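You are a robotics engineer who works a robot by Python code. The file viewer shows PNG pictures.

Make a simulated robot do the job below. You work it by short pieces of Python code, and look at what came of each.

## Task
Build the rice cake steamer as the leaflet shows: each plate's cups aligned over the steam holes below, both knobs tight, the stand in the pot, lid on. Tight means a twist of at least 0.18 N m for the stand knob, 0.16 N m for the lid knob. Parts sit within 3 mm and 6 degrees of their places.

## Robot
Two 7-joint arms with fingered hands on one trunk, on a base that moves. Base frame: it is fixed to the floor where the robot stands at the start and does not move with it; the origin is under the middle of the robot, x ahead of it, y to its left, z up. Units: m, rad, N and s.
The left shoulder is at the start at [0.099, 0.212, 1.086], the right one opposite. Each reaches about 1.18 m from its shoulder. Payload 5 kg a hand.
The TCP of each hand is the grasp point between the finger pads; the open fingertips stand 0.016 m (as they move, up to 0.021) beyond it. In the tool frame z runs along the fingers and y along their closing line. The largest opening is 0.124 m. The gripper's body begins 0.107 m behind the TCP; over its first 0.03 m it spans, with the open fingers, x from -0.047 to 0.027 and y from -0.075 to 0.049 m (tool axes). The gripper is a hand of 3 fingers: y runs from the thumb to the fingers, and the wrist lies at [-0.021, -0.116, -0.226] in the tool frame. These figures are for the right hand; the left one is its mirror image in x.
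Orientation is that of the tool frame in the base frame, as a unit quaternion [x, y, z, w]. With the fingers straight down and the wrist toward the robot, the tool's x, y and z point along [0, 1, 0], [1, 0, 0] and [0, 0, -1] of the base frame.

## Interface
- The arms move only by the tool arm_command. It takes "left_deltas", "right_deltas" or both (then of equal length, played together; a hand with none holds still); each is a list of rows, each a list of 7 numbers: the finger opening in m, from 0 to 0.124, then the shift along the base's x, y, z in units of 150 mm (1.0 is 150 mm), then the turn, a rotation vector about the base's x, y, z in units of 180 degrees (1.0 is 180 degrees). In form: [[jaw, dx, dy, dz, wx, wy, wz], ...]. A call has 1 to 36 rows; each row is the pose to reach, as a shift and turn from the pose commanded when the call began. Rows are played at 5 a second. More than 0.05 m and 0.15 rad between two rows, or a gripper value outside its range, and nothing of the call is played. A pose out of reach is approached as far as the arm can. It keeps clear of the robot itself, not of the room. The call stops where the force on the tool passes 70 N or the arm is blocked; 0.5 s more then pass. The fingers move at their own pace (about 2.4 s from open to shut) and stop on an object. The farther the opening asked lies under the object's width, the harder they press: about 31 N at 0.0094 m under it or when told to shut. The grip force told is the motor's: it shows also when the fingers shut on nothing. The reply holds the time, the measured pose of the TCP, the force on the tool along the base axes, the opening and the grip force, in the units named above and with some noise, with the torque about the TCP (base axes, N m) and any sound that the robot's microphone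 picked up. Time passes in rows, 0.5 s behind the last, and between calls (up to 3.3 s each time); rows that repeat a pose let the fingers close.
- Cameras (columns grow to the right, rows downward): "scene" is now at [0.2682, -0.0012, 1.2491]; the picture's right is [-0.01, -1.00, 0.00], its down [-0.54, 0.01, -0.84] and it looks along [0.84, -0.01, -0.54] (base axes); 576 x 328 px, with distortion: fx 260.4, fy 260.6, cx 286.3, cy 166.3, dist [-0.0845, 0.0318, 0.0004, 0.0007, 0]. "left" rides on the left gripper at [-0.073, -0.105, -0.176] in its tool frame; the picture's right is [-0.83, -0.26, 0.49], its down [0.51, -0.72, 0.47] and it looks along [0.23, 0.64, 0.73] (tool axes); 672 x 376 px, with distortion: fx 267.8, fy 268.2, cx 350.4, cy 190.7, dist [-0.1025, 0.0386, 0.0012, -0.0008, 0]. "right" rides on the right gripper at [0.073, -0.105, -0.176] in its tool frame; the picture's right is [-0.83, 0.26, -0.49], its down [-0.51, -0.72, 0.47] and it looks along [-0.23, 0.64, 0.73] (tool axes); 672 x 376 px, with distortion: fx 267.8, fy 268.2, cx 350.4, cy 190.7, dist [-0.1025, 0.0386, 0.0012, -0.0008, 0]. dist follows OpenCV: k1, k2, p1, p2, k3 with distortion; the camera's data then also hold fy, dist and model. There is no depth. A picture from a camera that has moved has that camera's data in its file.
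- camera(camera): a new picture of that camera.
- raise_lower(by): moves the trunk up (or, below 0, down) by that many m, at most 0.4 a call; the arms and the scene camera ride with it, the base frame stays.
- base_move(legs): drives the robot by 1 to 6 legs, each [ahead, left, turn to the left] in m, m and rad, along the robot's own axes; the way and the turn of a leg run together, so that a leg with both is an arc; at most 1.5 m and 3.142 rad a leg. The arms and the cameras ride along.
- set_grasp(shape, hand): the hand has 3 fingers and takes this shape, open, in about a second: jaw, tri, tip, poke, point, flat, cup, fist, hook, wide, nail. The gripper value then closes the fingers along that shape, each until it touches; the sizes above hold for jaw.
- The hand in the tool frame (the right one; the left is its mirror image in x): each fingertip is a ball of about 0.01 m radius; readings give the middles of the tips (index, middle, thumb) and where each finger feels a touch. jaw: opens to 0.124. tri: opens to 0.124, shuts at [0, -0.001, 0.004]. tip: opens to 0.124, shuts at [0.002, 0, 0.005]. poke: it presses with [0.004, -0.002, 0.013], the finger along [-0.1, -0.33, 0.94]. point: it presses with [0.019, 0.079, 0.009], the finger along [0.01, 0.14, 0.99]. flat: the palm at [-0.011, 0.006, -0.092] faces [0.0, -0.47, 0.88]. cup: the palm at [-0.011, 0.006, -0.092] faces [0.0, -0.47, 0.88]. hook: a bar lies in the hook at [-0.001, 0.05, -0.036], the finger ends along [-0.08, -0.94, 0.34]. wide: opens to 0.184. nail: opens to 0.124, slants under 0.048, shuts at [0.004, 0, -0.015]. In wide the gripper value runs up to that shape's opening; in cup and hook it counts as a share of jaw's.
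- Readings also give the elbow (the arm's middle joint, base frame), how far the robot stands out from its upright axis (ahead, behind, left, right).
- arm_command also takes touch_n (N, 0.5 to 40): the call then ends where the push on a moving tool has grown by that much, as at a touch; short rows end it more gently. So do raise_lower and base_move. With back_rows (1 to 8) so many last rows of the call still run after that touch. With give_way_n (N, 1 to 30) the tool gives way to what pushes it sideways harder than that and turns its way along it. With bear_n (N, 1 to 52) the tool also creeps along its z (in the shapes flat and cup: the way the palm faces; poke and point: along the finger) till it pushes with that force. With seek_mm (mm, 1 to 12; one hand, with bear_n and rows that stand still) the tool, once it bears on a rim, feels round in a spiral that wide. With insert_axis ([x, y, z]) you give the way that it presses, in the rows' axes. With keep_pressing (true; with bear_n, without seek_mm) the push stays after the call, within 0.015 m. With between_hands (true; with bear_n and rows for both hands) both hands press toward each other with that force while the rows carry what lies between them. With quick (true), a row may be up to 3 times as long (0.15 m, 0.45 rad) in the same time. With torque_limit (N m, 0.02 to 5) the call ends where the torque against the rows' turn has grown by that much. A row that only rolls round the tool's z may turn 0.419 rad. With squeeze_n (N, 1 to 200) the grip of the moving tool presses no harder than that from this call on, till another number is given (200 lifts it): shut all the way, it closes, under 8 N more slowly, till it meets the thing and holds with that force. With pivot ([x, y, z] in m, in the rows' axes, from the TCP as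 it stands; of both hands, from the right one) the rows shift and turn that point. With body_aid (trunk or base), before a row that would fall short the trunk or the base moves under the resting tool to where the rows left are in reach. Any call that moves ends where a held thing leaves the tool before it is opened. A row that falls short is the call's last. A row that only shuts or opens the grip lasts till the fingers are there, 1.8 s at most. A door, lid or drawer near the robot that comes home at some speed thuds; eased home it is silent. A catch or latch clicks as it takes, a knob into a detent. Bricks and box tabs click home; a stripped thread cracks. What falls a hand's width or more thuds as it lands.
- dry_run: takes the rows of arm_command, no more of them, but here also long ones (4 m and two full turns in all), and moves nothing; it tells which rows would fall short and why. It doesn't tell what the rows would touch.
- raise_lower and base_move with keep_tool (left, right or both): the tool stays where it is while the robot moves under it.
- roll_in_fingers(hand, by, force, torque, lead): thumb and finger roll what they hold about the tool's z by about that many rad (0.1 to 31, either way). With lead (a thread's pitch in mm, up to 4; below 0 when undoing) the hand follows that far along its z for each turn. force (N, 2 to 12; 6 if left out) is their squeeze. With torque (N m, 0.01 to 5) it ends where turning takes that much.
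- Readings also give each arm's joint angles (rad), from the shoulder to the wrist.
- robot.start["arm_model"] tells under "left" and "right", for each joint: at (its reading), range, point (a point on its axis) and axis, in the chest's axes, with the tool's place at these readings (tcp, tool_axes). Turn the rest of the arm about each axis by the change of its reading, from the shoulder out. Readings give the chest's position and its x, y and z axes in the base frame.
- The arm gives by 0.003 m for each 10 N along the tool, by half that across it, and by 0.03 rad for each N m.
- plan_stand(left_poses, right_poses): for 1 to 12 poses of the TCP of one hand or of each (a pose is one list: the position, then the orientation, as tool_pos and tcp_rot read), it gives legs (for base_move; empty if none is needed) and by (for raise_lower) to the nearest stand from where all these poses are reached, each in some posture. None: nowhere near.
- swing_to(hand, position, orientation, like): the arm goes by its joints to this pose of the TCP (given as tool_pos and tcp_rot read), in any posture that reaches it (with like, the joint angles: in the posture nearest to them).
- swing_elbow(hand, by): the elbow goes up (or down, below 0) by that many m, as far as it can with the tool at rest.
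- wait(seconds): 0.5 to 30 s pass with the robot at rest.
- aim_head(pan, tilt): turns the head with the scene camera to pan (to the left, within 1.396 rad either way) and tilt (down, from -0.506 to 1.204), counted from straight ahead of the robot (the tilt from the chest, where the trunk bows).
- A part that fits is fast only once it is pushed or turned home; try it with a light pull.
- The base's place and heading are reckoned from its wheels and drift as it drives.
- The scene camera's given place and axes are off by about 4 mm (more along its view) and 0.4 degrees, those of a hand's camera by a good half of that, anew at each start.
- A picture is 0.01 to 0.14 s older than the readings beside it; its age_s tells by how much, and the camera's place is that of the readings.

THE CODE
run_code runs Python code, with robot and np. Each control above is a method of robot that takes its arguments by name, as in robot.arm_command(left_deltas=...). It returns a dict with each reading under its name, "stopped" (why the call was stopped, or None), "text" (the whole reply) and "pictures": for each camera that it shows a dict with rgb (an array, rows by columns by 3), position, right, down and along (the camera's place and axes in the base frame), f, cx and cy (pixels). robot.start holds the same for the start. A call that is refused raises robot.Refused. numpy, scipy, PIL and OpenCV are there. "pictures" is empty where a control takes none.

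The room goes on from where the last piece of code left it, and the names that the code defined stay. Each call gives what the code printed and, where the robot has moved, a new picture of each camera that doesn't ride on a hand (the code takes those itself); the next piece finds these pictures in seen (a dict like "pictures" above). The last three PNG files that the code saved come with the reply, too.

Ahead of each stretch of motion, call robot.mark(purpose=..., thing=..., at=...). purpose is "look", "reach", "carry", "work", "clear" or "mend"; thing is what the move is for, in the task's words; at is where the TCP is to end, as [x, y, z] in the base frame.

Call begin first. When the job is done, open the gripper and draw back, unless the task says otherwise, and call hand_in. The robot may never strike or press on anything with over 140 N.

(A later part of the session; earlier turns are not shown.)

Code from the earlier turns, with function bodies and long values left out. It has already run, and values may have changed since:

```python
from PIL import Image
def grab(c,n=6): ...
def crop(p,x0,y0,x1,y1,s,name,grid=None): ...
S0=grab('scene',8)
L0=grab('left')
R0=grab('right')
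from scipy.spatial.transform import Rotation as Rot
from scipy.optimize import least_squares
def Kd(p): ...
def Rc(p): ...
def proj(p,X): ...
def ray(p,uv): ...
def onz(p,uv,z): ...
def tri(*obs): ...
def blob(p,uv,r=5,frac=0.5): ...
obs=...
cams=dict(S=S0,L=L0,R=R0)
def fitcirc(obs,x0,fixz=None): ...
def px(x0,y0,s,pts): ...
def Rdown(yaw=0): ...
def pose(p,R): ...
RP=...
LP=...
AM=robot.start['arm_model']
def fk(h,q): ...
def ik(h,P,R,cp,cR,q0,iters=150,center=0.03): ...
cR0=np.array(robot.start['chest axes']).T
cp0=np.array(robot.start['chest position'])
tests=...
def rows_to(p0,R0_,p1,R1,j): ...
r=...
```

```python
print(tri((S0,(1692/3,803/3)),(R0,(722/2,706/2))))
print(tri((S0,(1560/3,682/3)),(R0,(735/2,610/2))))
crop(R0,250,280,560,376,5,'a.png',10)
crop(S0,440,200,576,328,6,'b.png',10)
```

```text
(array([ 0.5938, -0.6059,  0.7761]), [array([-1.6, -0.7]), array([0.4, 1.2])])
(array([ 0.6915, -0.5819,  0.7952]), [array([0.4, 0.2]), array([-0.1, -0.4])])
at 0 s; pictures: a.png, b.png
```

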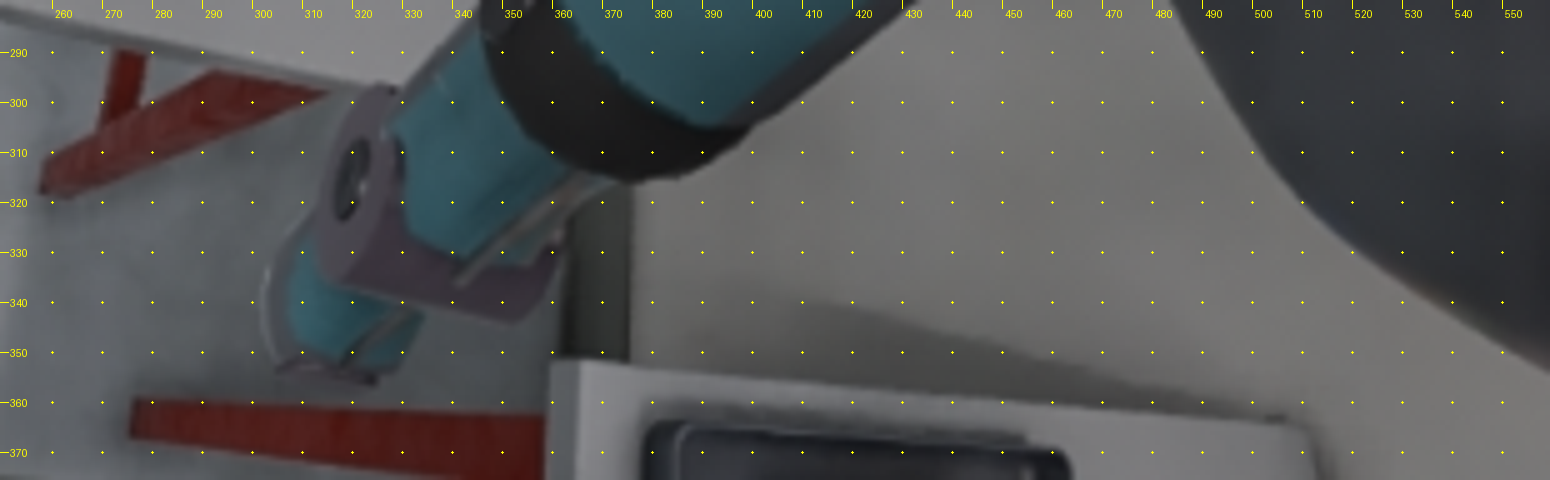

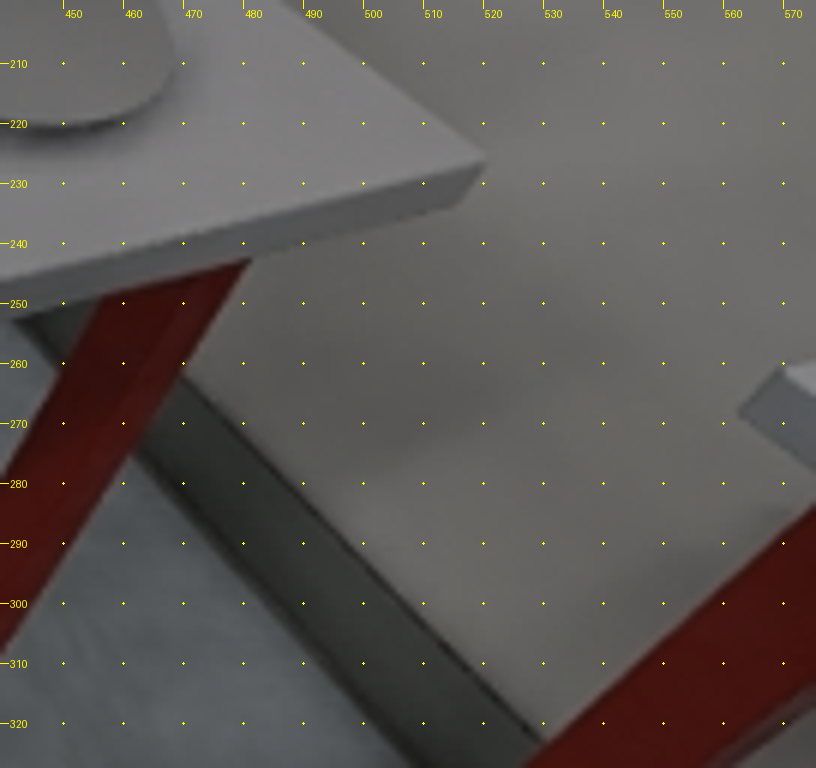

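```python
robot.mark(purpose='look',thing='side table under the right elbow',at=[0.5887,-0.3528,1.1619])
r=robot.aim_head(pan=-1.0,tilt=0.569); print(r['text'])
```

```text
time: 1.7
left_tool_pos: [0.6671, 0.085, 1.1464]
left_tcp_rot: [0.708, 0.707, 0.0, 0.0]
left_force: [0.1, 0.6, 0.1]
left_ft_torque: [0.02, -0.04, -0.03]
left_gripper_width: 0.1238
left_grasp_force: 0.0
left_shape: jaw
left_fingertips: [[-0.0091, 0.0717, 0.0042], [0.0158, 0.0707, 0.0048], [-0.0002, -0.0719, 0.0024]]
left_joint angles: [2.372, 0.695, -1.094, 2.037, -1.833, 1.864, -1.925]
left_elbow: [0.477, 0.4938, 1.1678]
right_tool_pos: [0.5887, -0.3529, 1.1619]
right_tcp_rot: [0.707, 0.707, -0.001, 0.0]
right_force: [0.6, 0.1, 0.8]
right_ft_torque: [-0.01, 0.01, 0.01]
right_gripper_width: 0.1235
right_grasp_force: 0.0
right_shape: jaw
right_fingertips: [[0.0089, 0.0708, 0.0047], [-0.0159, 0.0722, 0.0049], [0.0001, -0.072, 0.0017]]
right_joint angles: [1.932, 1.105, -0.426, 2.14, -1.747, 1.997, -2.365]
right_elbow: [0.3289, -0.6298, 1.0554]
trunk travel left (down, up): [-0.275, 0.288]
robot x, y, heading: [0.002, -0.0012, 0.003]
stands out: [0.762, 0.297, 0.583, 0.729]
chest position: [0.0825, 0.0006, 1.0976]
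chest axes: [[0.8074, 0.0, -0.59], [0.0, 1.0, 0.0], [0.59, 0.0, 0.8074]]
head pan, tilt: [-1.0, 0.569]
at 2 s; pictures: scene
```

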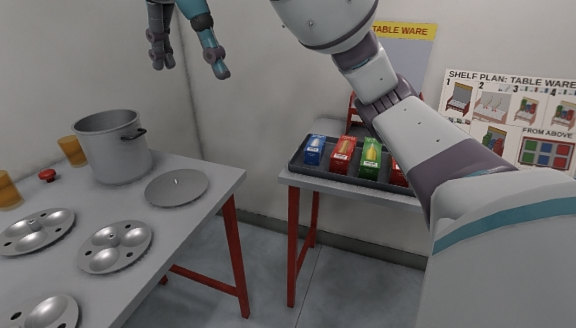

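```python
S0b=grab('scene',6)
ST={}
def upd(r):
    for k,v in r.items():
        if k not in('pictures','text'): ST[k]=v
    return r
def show(r,h=None):
    print('t',r['time'],'stopped',r['stopped'])
    for s in (['left','right'] if h is None else [h]):
        R=Rot.from_quat(r[s+'_tcp_rot']); e=(R*Rdown(0).inv()).as_euler('xyz',degrees=True)
        print(s,r[s+'_tool_pos'],'rpy',np.round(e,1),'F',r[s+'_force'],'T',r[s+'_ft_torque'],'w',r[s+'_gripper_width'],'g',r[s+'_grasp_force'],'\n   q',r[s+'_joint angles'],'el',r[s+'_elbow'],'tips',r[s+'_fingertips'])
    known=('time','left_tool_pos','left_tcp_rot','left_force','left_ft','left_gr','left_shape','left_fingertips','left_joint','left_elbow','right_tool_pos','right_tcp_rot','right_force','right_ft','right_gr','right_shape','right_fingertips','right_joint','right_elbow','trunk travel','robot x','stands out','chest','head pan')
    for l in r['text'].split('\n'):
        if not l.startswith(known): print('  >>',l)
robot.mark(purpose='reach',thing='steamer parts on the table',at=[0.73,-0.41,1.26])
upd(robot.aim_head(pan=0.0,tilt=0.72))
r=upd(robot.raise_lower(by=0.1)); print(r['text'])
r=upd(robot.base_move(legs=[[0.14,-0.06,0.0]])); print(r['text'])
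S1=grab('scene',8); L1=grab('left'); R1=grab('right')
Image.fromarray(S1['rgb']).resize((1728,984),Image.LANCZOS).save('s.png')
Image.fromarray(L1['rgb']).resize((1344,752),Image.LANCZOS).save('l.png')
Image.fromarray(R1['rgb']).resize((1344,752),Image.LANCZOS).save('r.png')
```

```text
time: 5.2
left_tool_pos: [0.6671, 0.0848, 1.2447]
left_tcp_rot: [0.707, 0.707, -0.001, -0.001]
left_force: [0.7, 0.6, 0.1]
left_ft_torque: [-0.02, 0.02, -0.04]
left_gripper_width: 0.1238
left_grasp_force: 0.0
left_shape: jaw
left_fingertips: [[-0.0091, 0.0717, 0.0042], [0.0158, 0.0707, 0.0048], [-0.0002, -0.0719, 0.0024]]
left_joint angles: [2.255, 0.67, -1.065, 1.993, -1.866, 1.88, -1.965]
left_elbow: [0.4698, 0.4868, 1.2565]
right_tool_pos: [0.5887, -0.3533, 1.2608]
right_tcp_rot: [0.707, 0.707, -0.003, 0.0]
right_force: [0.1, -0.8, 0.0]
right_ft_torque: [0.01, 0.03, -0.03]
right_gripper_width: 0.1235
right_grasp_force: 0.0
right_shape: jaw
right_fingertips: [[0.0089, 0.0708, 0.0047], [-0.0159, 0.0722, 0.0049], [0.0001, -0.072, 0.0017]]
right_joint angles: [1.909, 1.115, -0.52, 2.1, -1.749, 1.955, -2.377]
right_elbow: [0.3116, -0.6331, 1.166]
trunk travel left (down, up): [-0.375, 0.188]
robot x, y, heading: [0.002, -0.0012, 0.003]
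stands out: [0.763, 0.278, 0.574, 0.729]
chest position: [0.0646, -0.0009, 1.1918]
chest axes: [[0.8556, 0.0, -0.5176], [0.0, 1.0, 0.0], [0.5176, 0.0, 0.8556]]
head pan, tilt: [-0.002, 0.719]
time: 7.2
left_tool_pos: [0.8054, 0.0204, 1.2458]
left_tcp_rot: [0.71, 0.705, 0.0, -0.001]
left_force: [-0.2, 0.2, -0.3]
left_ft_torque: [0.02, 0.02, 0.03]
left_gripper_width: 0.1237
left_grasp_force: 0.0
left_shape: jaw
left_fingertips: [[-0.0091, 0.0717, 0.0042], [0.0158, 0.0707, 0.0048], [-0.0002, -0.0719, 0.0024]]
left_joint angles: [2.257, 0.67, -1.065, 1.991, -1.864, 1.881, -1.965]
left_elbow: [0.6119, 0.4237, 1.256]
right_tool_pos: [0.7234, -0.4171, 1.2615]
right_tcp_rot: [0.71, 0.704, -0.001, -0.001]
right_force: [0.6, 0.3, 0.5]
right_ft_torque: [-0.02, -0.01, 0.02]
right_gripper_width: 0.1235
right_grasp_force: 0.0
right_shape: jaw
right_fingertips: [[0.0089, 0.0708, 0.0047], [-0.0159, 0.0722, 0.0049], [0.0001, -0.072, 0.0017]]
right_joint angles: [1.909, 1.115, -0.52, 2.1, -1.749, 1.953, -2.379]
right_elbow: [0.4443, -0.6966, 1.1703]
trunk travel left (down, up): [-0.376, 0.187]
robot x, y, heading: [0.1396, -0.0557, -0.009]
stands out: [0.762, 0.278, 0.574, 0.729]
chest position: [0.2037, -0.0592, 1.192]
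chest axes: [[0.8559, -0.0071, -0.5171], [0.0083, 1.0, 0.0001], [0.5171, -0.0043, 0.8559]]
head pan, tilt: [-0.002, 0.719]
at 7 s; pictures: scene, s.png, l.png, r.png
```

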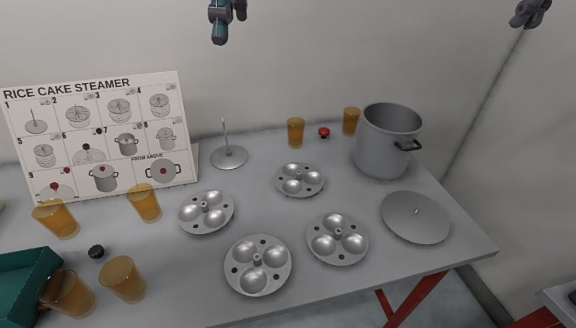

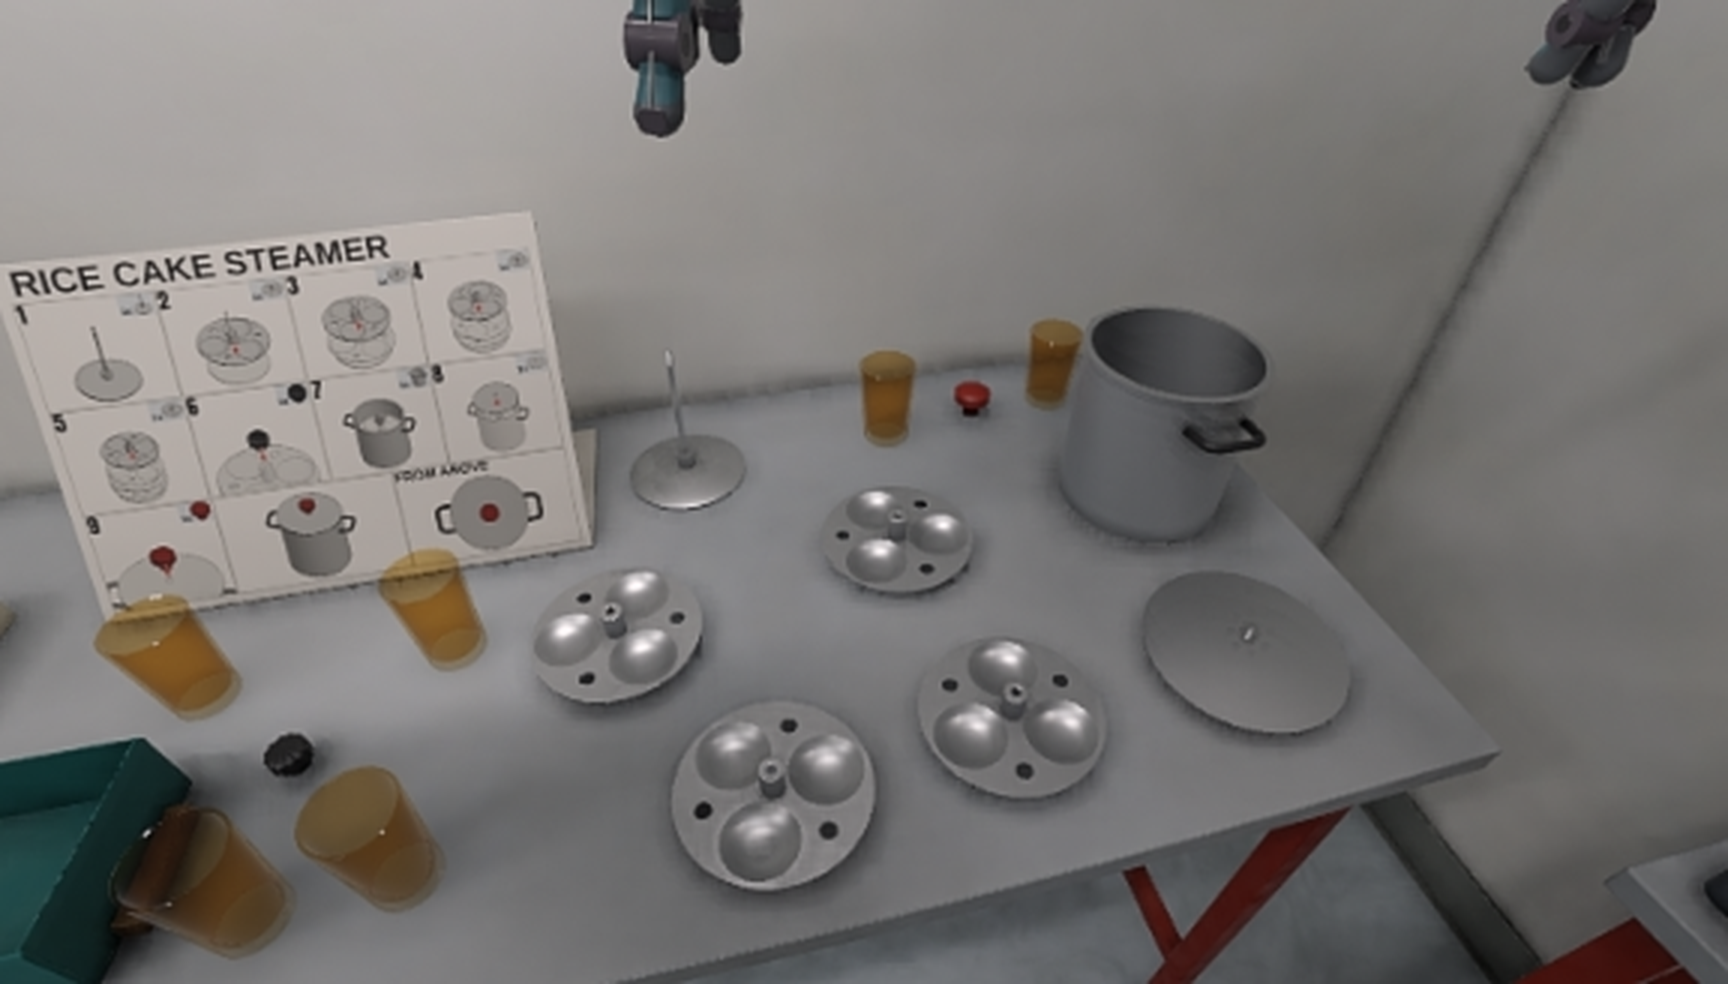

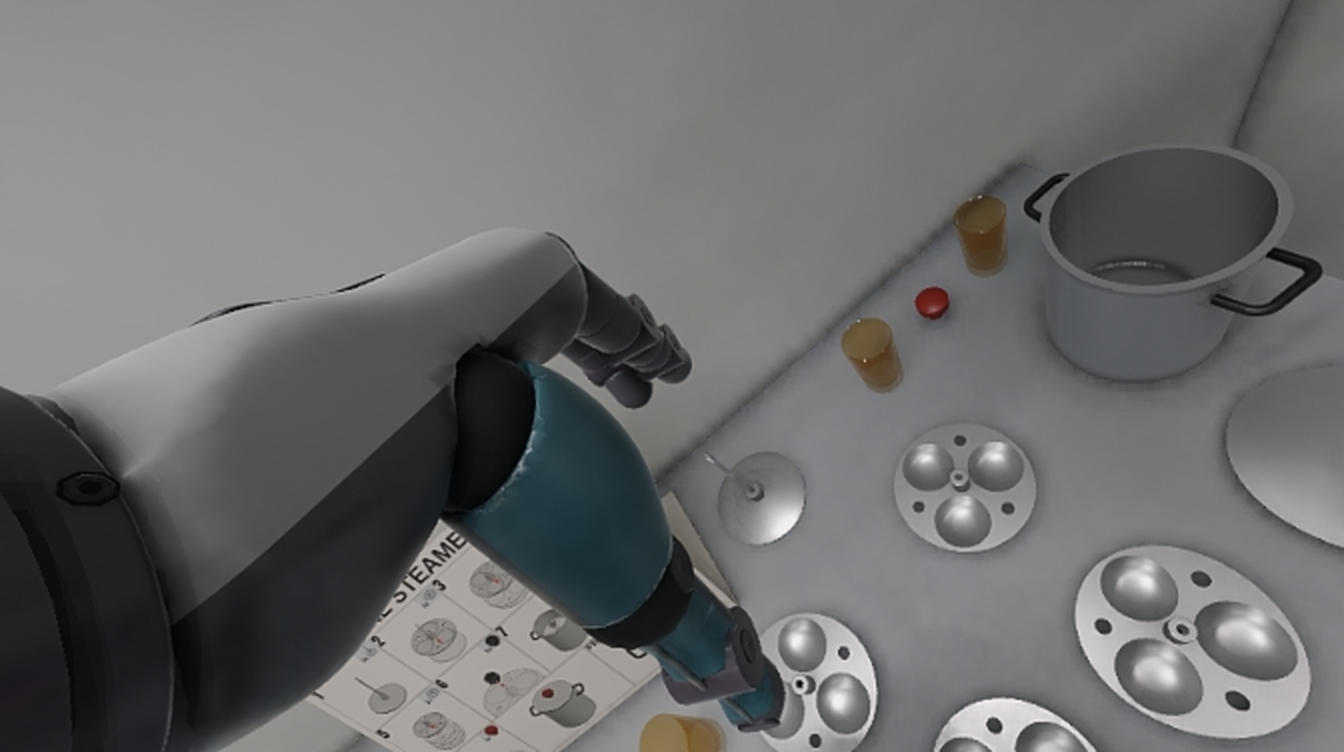

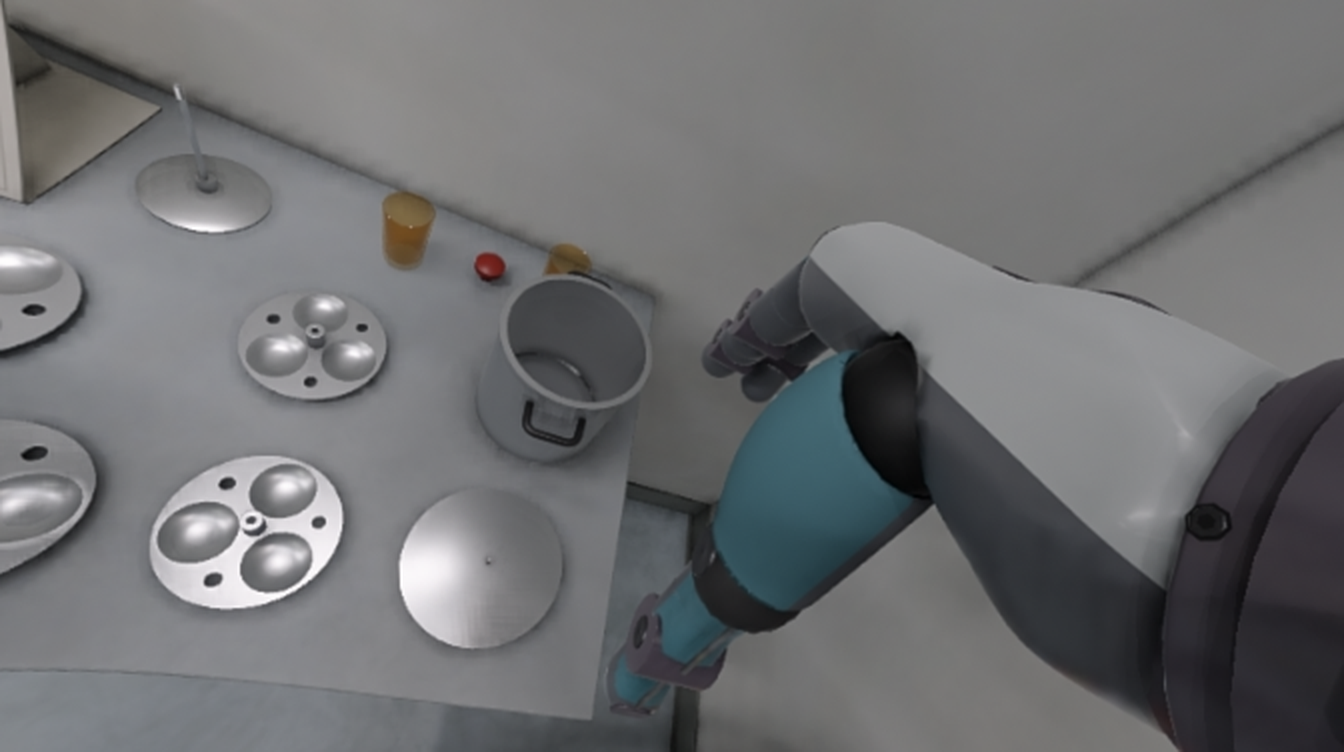

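```python
from scipy import ndimage as ni
from PIL import ImageDraw
LM={}
for k,o in obs.items():
    for i in range(4): LM[k+str(i)]=tri(*[(cams[c],o[c][i]) for c in 'SLR'])[0]
VIEWS={'S0':(S0,'S',0),'L0':(L0,'L',0),'R0':(R0,'R',0),'S0b':(S0b,'S',0),'S1':(S1,'S',1),'L1':(L1,'L',1),'R1':(R1,'R',1)}
OB=[] # view, landmark, uv
for k,o in obs.items():
    for c in 'SLR':
        for i in range(4): OB.append((c+'0',k+str(i),np.array(o[c][i],float)))
def findblob(p,uv,rad,search=4):
    g=ni.gaussian_filter(p['rgb'].astype(float).mean(2),max(0.7,rad*0.4)); H,W=g.shape
    u,v=int(round(uv[0])),int(round(uv[1])); r=int(rad*1.5+2.5)
    if u-search-r<0 or v-search-r<0 or u+search+r>=W or v+search+r>=H: return None
    w=g[v-search:v+search+1,u-search:u+search+1]; iy,ix=np.unravel_index(w.argmin(),w.shape)
    c=blob(p,(u-search+ix,v-search+iy),r)
    return c
def overlay(p,pts,name,box=None,s=3,curves=()):
    H,W=p['rgb'].shape[:2]; box=box or (0,0,W,H); im=crop(p,*box,s,name); d=ImageDraw.Draw(im)
    for u in pts:
        X,Y=(u[0]+.5-box[0])*s,(u[1]+.5-box[1])*s; d.line([X-4,Y,X+4,Y],fill=(255,0,0)); d.line([X,Y-4,X,Y+4],fill=(255,0,0))
    for c in curves:
        for u in c:
            X,Y=(u[0]+.5-box[0])*s,(u[1]+.5-box[1])*s; d.ellipse([X-1,Y-1,X+1,Y+1],fill=(0,255,0))
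    im.save(name); return im
for vn in ['S0b','S1','L1','R1']:
    p=VIEWS[vn][0]; pts=[]
    for n,X in LM.items():
        if n[1]=='0': continue
        uv=proj(p,X)[0]; dist=(X-p['position'])@p['along']
        if dist<0.1: continue
        e=proj(p,X+np.array([[0.006,0,0],[0,0.006,0]]))-uv; rad=np.linalg.svd(e)[1][0]
        b=findblob(p,uv,rad)
        if b is None or not np.isfinite(b).all(): continue
        print(vn,n,np.round(uv,1),np.round(b-uv,1))
        if np.linalg.norm(b-uv)<5 and not (vn=='L1' and n in('A1',)): OB.append((vn,n,b)); pts.append(b)
    if vn!='S0b': overlay(p,pts,vn+'.png',s=2)
```

```text
S0b C1 [ 89. 255.] [-1.  -2.5]
S0b C2 [128.2 228.2] [-0.8 -2.3]
S0b C3 [130.3 256.4] [-1.1 -2.2]
S0b D2 [ 43.8 216.9] [-0.9 -2.3]
S0b D3 [ 58.8 231.9] [4.3 3.5]
S1 A1 [195.1 199.7] [-0.8 -0.8]
S1 A2 [225.8 206.1] [-0.5 -0.6]
S1 A3 [196.3 226.4] [-1.2 -0.6]
S1 B1 [262.9 241.8] [-0.5 -0.3]
S1 B2 [276.3 276.5] [-0.6 -0.2]
S1 B3 [234.7 270.2] [-0.7 -0.4]
S1 C1 [316.2 228.4] [-0.1 -0.4]
S1 C2 [352.7 226.8] [ 0.3 -0.4]
S1 C3 [340.9 256.6] [ 0.1 -0.1]
S1 D1 [280.7 178.8] [-0.2 -0.9]
S1 D2 [306.2 168.4] [ 0.2 -0.8]
S1 D3 [308.5 189.8] [-0.1 -0.8]
L1 A1 [383.1 330.4] [1.9 5.9]
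L1 A2 [422.  325.1] [-0.5  0.9]
L1 B1 [496.9 360.8] [-0.2  1.5]
L1 C1 [551.  311.7] [0.2 1.1]
L1 C2 [599.9 288.2] [0.3 0.9]
L1 C3 [617.8 348.2] [0.7 1.7]
L1 D1 [459.4 252.4] [-0.5  0.6]
L1 D2 [480.  219.8] [-0.5  0.1]
L1 D3 [503.8 253.3] [-0.3  0.3]
R1 A2 [ 16.2 156.2] [ 0.2 -1.7]
R1 B1 [ 16.9 228.4] [-0.2 -2.2]
R1 C1 [113.4 243.4] [-0.3 -2.1]
R1 C2 [159. 263.] [-0.1 -2.3]
R1 C3 [106.3 291.9] [-0.3 -2.4]
R1 D1 [136.5 160.8] [-0.2 -1.7]
R1 D2 [180.2 165.1] [ 0.3 -1.7]
R1 D3 [154.7 192.3] [ 0.  -1.9]
at 7 s; pictures: S1.png, L1.png, R1.png
```

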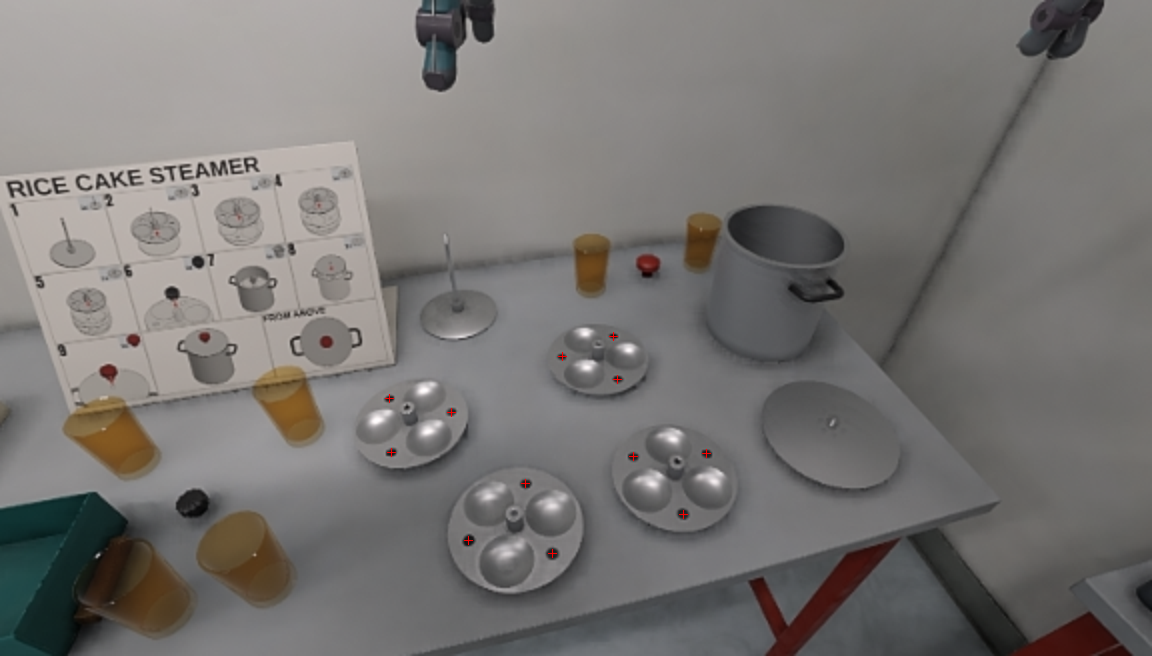

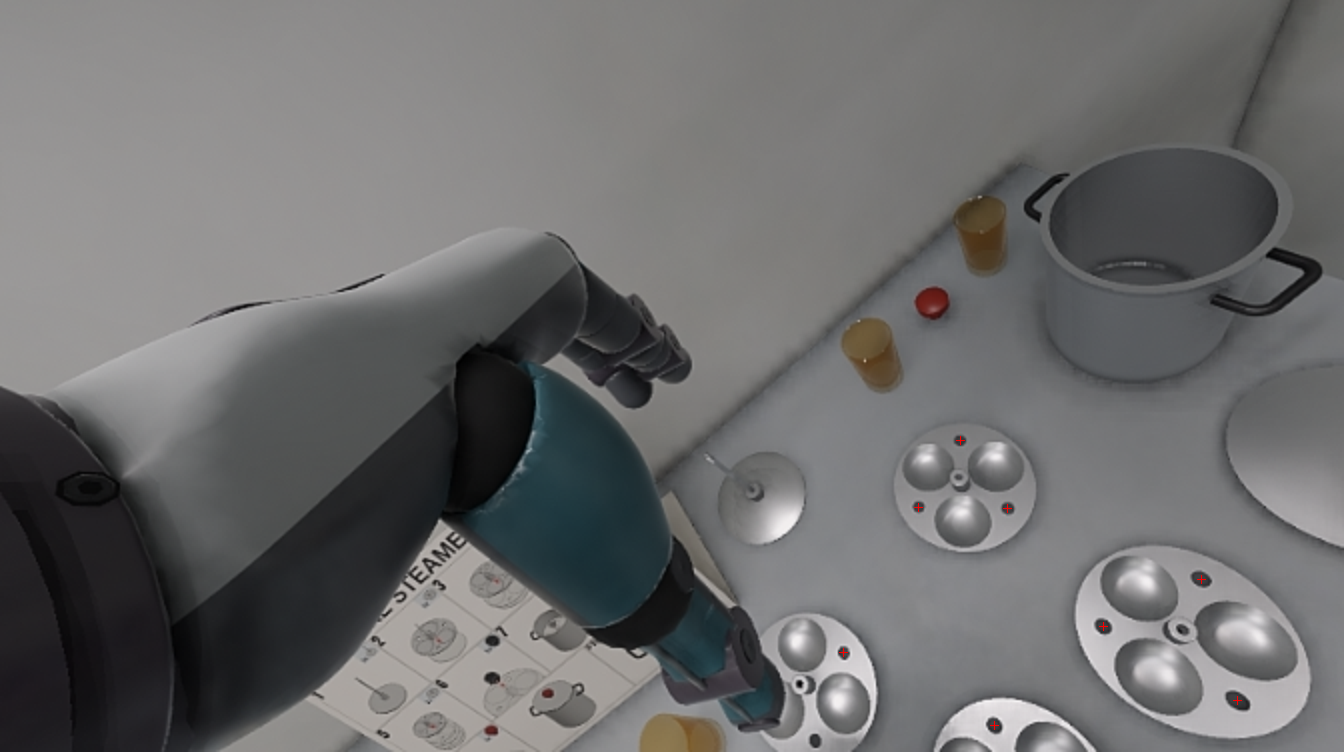

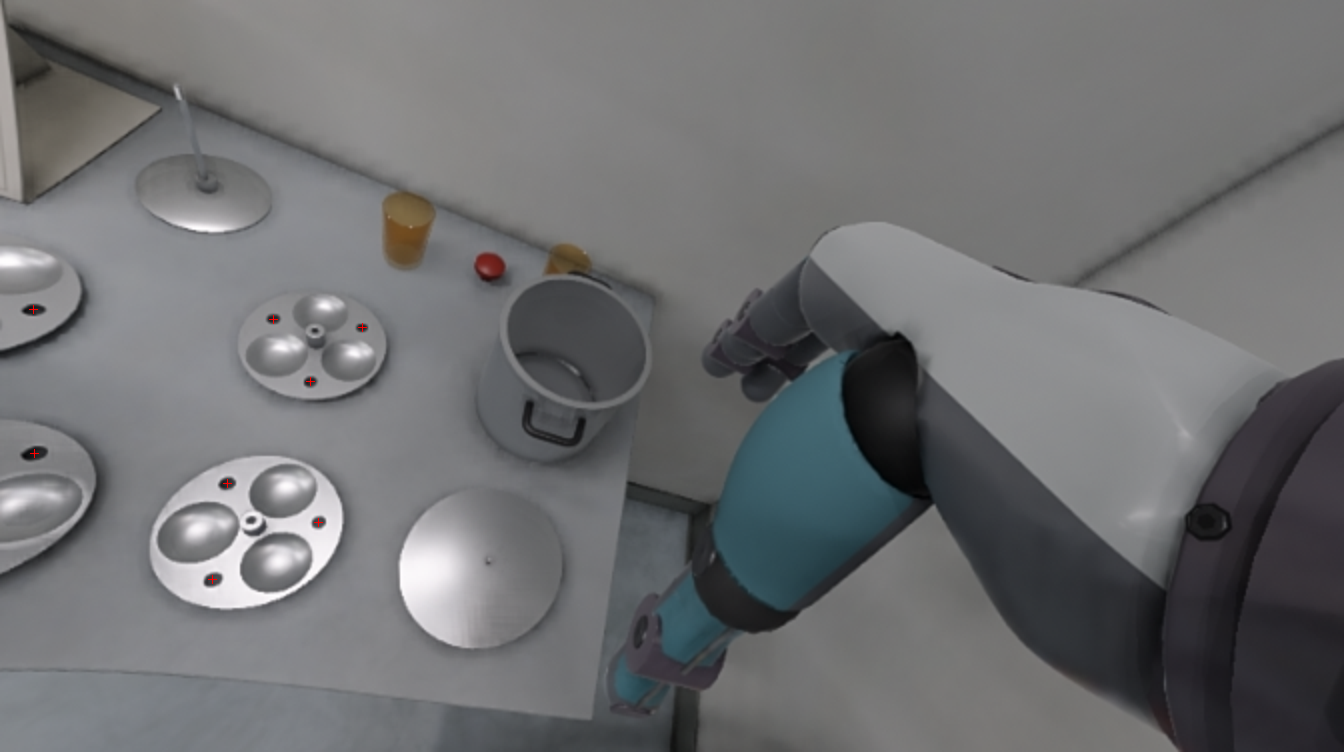

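```python
def corr(p,c,drift=None):
    q=dict(p); M=Rc(p); pos=np.array(p['position'])+M.T@c[:3]; M2=(M.T@Rot.from_rotvec(c[3:]).as_matrix()).T
    if drift is not None:
        Rz=Rot.from_euler('z',drift[2]).as_matrix(); pos=Rz@pos+[drift[0],drift[1],0]; M2=M2@Rz.T
    q['position']=pos; q['right'],q['down'],q['along']=M2; return q
PL0={}; HA={}
for k in 'ABCD':
    c=np.mean([LM[k+str(i)] for i in (1,2,3)],0); a=[np.arctan2(*(LM[k+str(i)]-c)[1::-1]) for i in (1,2,3)]
    PL0[k]=[c[0],c[1],a[0]]
    for i in (1,2,3): HA[k+str(i)]=np.round((a[i-1]-a[0])/(2*np.pi/3))*2*np.pi/3
FREE={}
def unpack(x):
    d=dict(S=x[0:6],L=x[6:12],R=x[12:18],drift=x[18:21],zp=x[21],rh=x[22],hh=x[23])
    for i,k in enumerate('ABCD'): d[k]=x[24+3*i:27+3*i]
    for i,k in enumerate(FREE): d[k]=x[36+3*i:39+3*i]
    return d
def lmpos(d,n):
    if n in FREE: return d[n]
    c=d[n[0]]
    if n[1]=='0': return np.array([c[0],c[1],d['zp']+d['hh']])
    a=c[2]+HA[n]; return np.array([c[0]+d['rh']*np.cos(a),c[1]+d['rh']*np.sin(a),d['zp']])
def BA(verbose=True):
    global CAL
    x0=np.r_[np.zeros(21),0.83,0.05,0.025,np.ravel([PL0[k] for k in 'ABCD']),np.ravel(list(FREE.values()))]
    def res(x,split=False):
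        d=unpack(x); cv={vn:corr(p,d[c],d['drift'] if ep==0 else None) for vn,(p,c,ep) in VIEWS.items()}
        e=np.array([proj(cv[vn],lmpos(d,n))[0]-uv for vn,n,uv in OB])
        if split: return e
        pr=[d['S'][:3]/[0.003,0.003,0.005],d['S'][3:]/0.005,d['L'][:3]/0.002,d['L'][3:]/0.003,d['R'][:3]/0.002,d['R'][3:]/0.003,d['drift']/[0.004,0.004,0.006]]
        return np.r_[e.ravel()/0.25,np.concatenate(pr)]
    r=least_squares(res,x0,x_scale=0.001,loss='soft_l1',f_scale=2); CAL=unpack(r.x); e=res(r.x,True)
    sd=unpack(np.sqrt(np.diag(np.linalg.inv(r.jac.T@r.jac))))
    if verbose:
        for k in CAL: print(k,np.round(CAL[k],4),'+-',np.round(sd[k],4))
        for vn in VIEWS:
            m=[i for i,o in enumerate(OB) if o[0]==vn]
            if m: print(vn,len(m),'rms',np.round(np.sqrt((e[m]**2).mean()),2),'max',np.round(np.abs(e[m]).max(),2))
    return e
e=BA()
def C(p,c): return corr(p,CAL[c])
crop(S1,200,105,260,180,14,'a.png',5)
crop(L1,340,215,410,280,14,'b.png',5)
crop(R1,60,35,145,125,11,'c.png',5)
```

```text
S [ 0.0001  0.0029  0.0058  0.0017  0.0036 -0.0051] +- [0.0012 0.002  0.001  0.0018 0.0021 0.0014]
L [ 0.0043 -0.0073  0.0018  0.0053 -0.0057  0.0016] +- [0.0016 0.0021 0.0014 0.002  0.0026 0.0016]
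R [ 0.0105 -0.0001 -0.0009 -0.0026  0.0054 -0.0019] +- [0.0022 0.0013 0.0014 0.0017 0.0019 0.0015]
drift [-0.0032  0.0024  0.0001] +- [0.0006 0.0008 0.0009]
zp 0.8193 +- 0.0019
rh 0.0513 +- 0.0002
hh 0.0246 +- 0.0003
A [0.8012 0.1374 0.7967] +- [0.0019 0.0014 0.0039]
B [ 0.658  -0.006  -0.1594] +- [0.0013 0.0011 0.0033]
C [ 0.7207 -0.1847  1.0833] +- [0.0015 0.0014 0.003 ]
D [ 0.9168 -0.1048  1.5708] +- [0.0021 0.0015 0.0036]
S0 16 rms 0.13 max 0.29
L0 16 rms 0.24 max 0.61
R0 16 rms 0.16 max 0.35
S0b 4 rms 0.13 max 0.23
S1 12 rms 0.16 max 0.31
L1 8 rms 0.28 max 0.54
R1 8 rms 0.19 max 0.34
at 7 s; pictures: a.png, b.png, c.png
```

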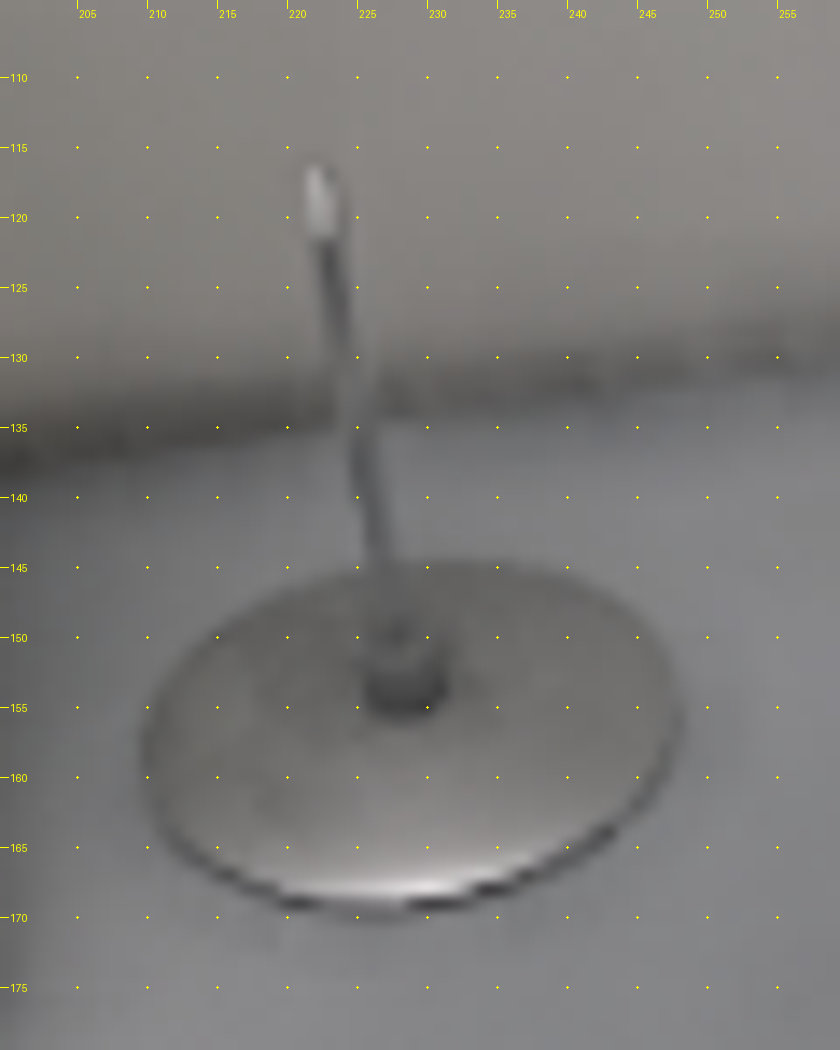

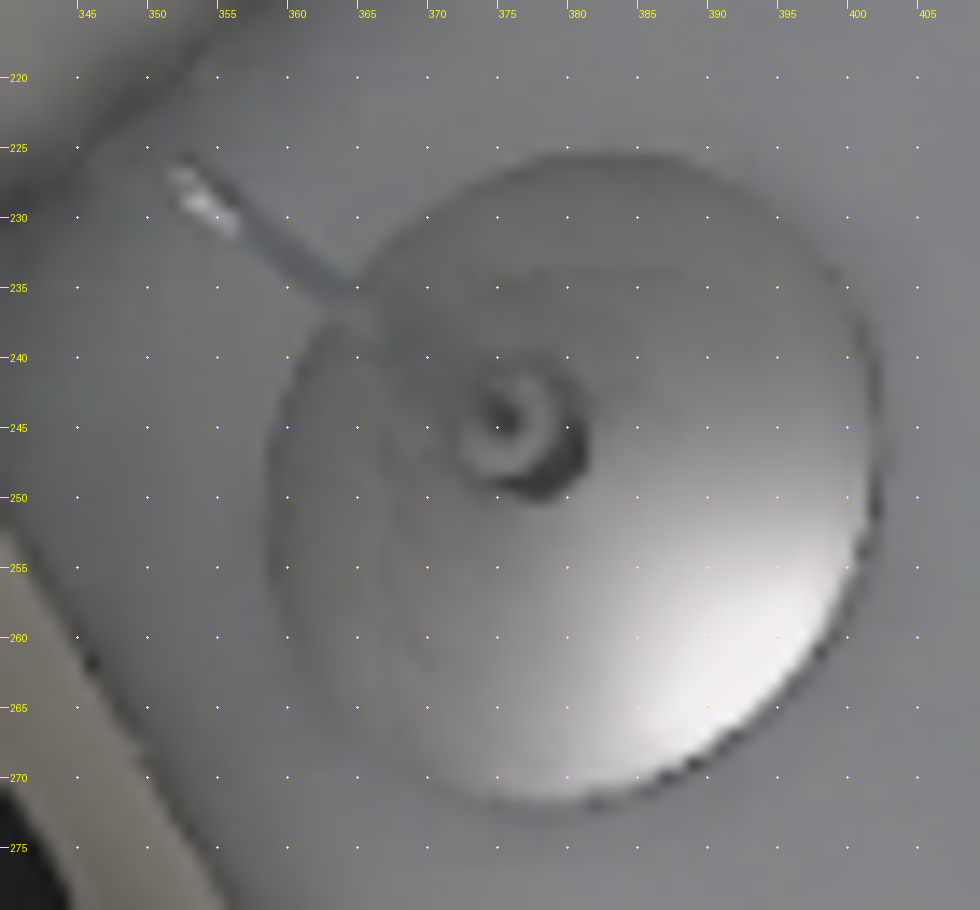

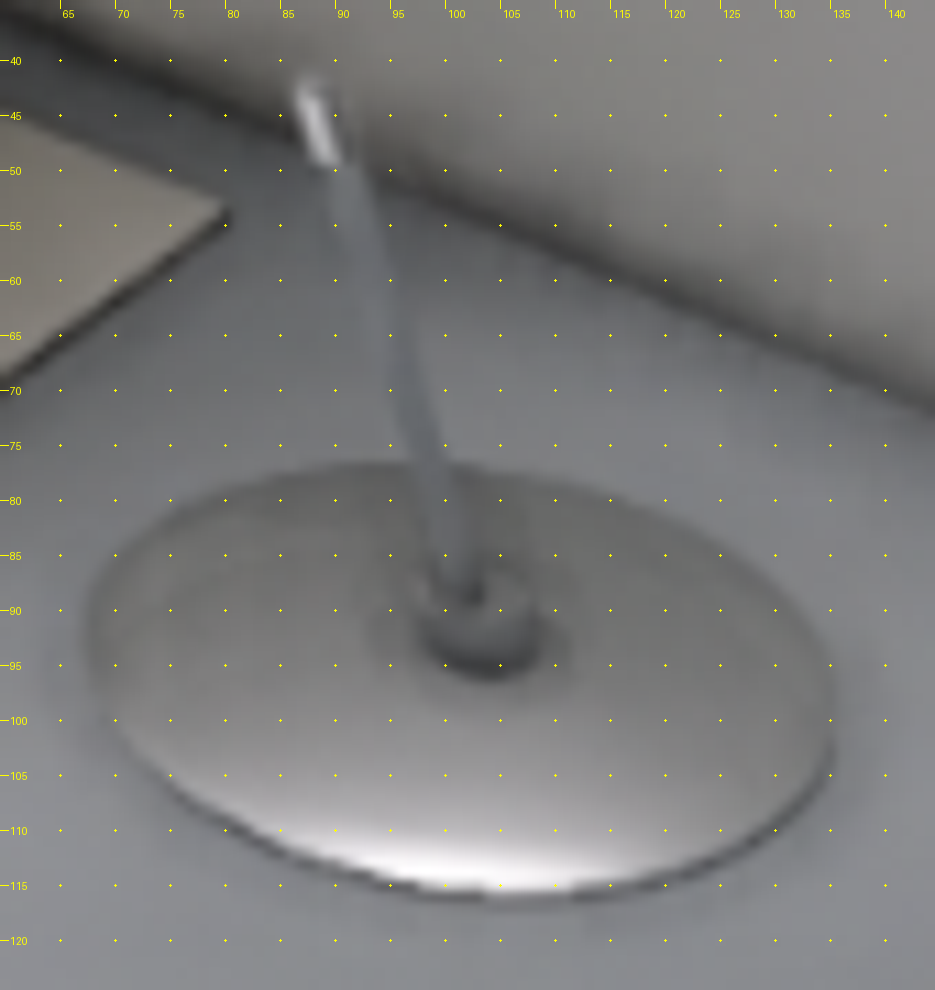

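```python
def tipsW(st,h): 
    R=Rot.from_quat(st[h+'_tcp_rot']); return np.array(st[h+'_tool_pos'])+R.apply(st[h+'_fingertips'])
def sphere(p,X,r,n=60):
    d=X-p['position']; d/=np.linalg.norm(d); a=np.cross(d,[0.3,0.1,1]); a/=np.linalg.norm(a); b=np.cross(d,a); t=np.linspace(0,2*np.pi,n)
    return proj(p,X+r*(np.outer(np.cos(t),a)+np.outer(np.sin(t),b)))
T=tipsW(ST,'right')
overlay(R1,proj(C(R1,'R'),T),'a.png',(290,130,420,376),5,[sphere(R1,x,0.01) for x in T])
T=tipsW(ST,'left')
overlay(L1,proj(C(L1,'L'),T),'b.png',(280,130,410,376),5,[sphere(L1,x,0.01) for x in T])
T=np.r_[tipsW(ST,'left'),tipsW(ST,'right')]
i1=overlay(S1,proj(C(S1,'S'),T),'c.png',(195,0,260,55),10,[sphere(S1,x,0.01) for x in T])
i2=overlay(S1,proj(C(S1,'S'),T),'c.png',(495,0,560,55),10,[sphere(S1,x,0.01) for x in T])
Image.fromarray(np.hstack([np.array(i1),np.array(i2)])).save('c.png')
```

```text
at 7 s; pictures: a.png, b.png, c.png
```

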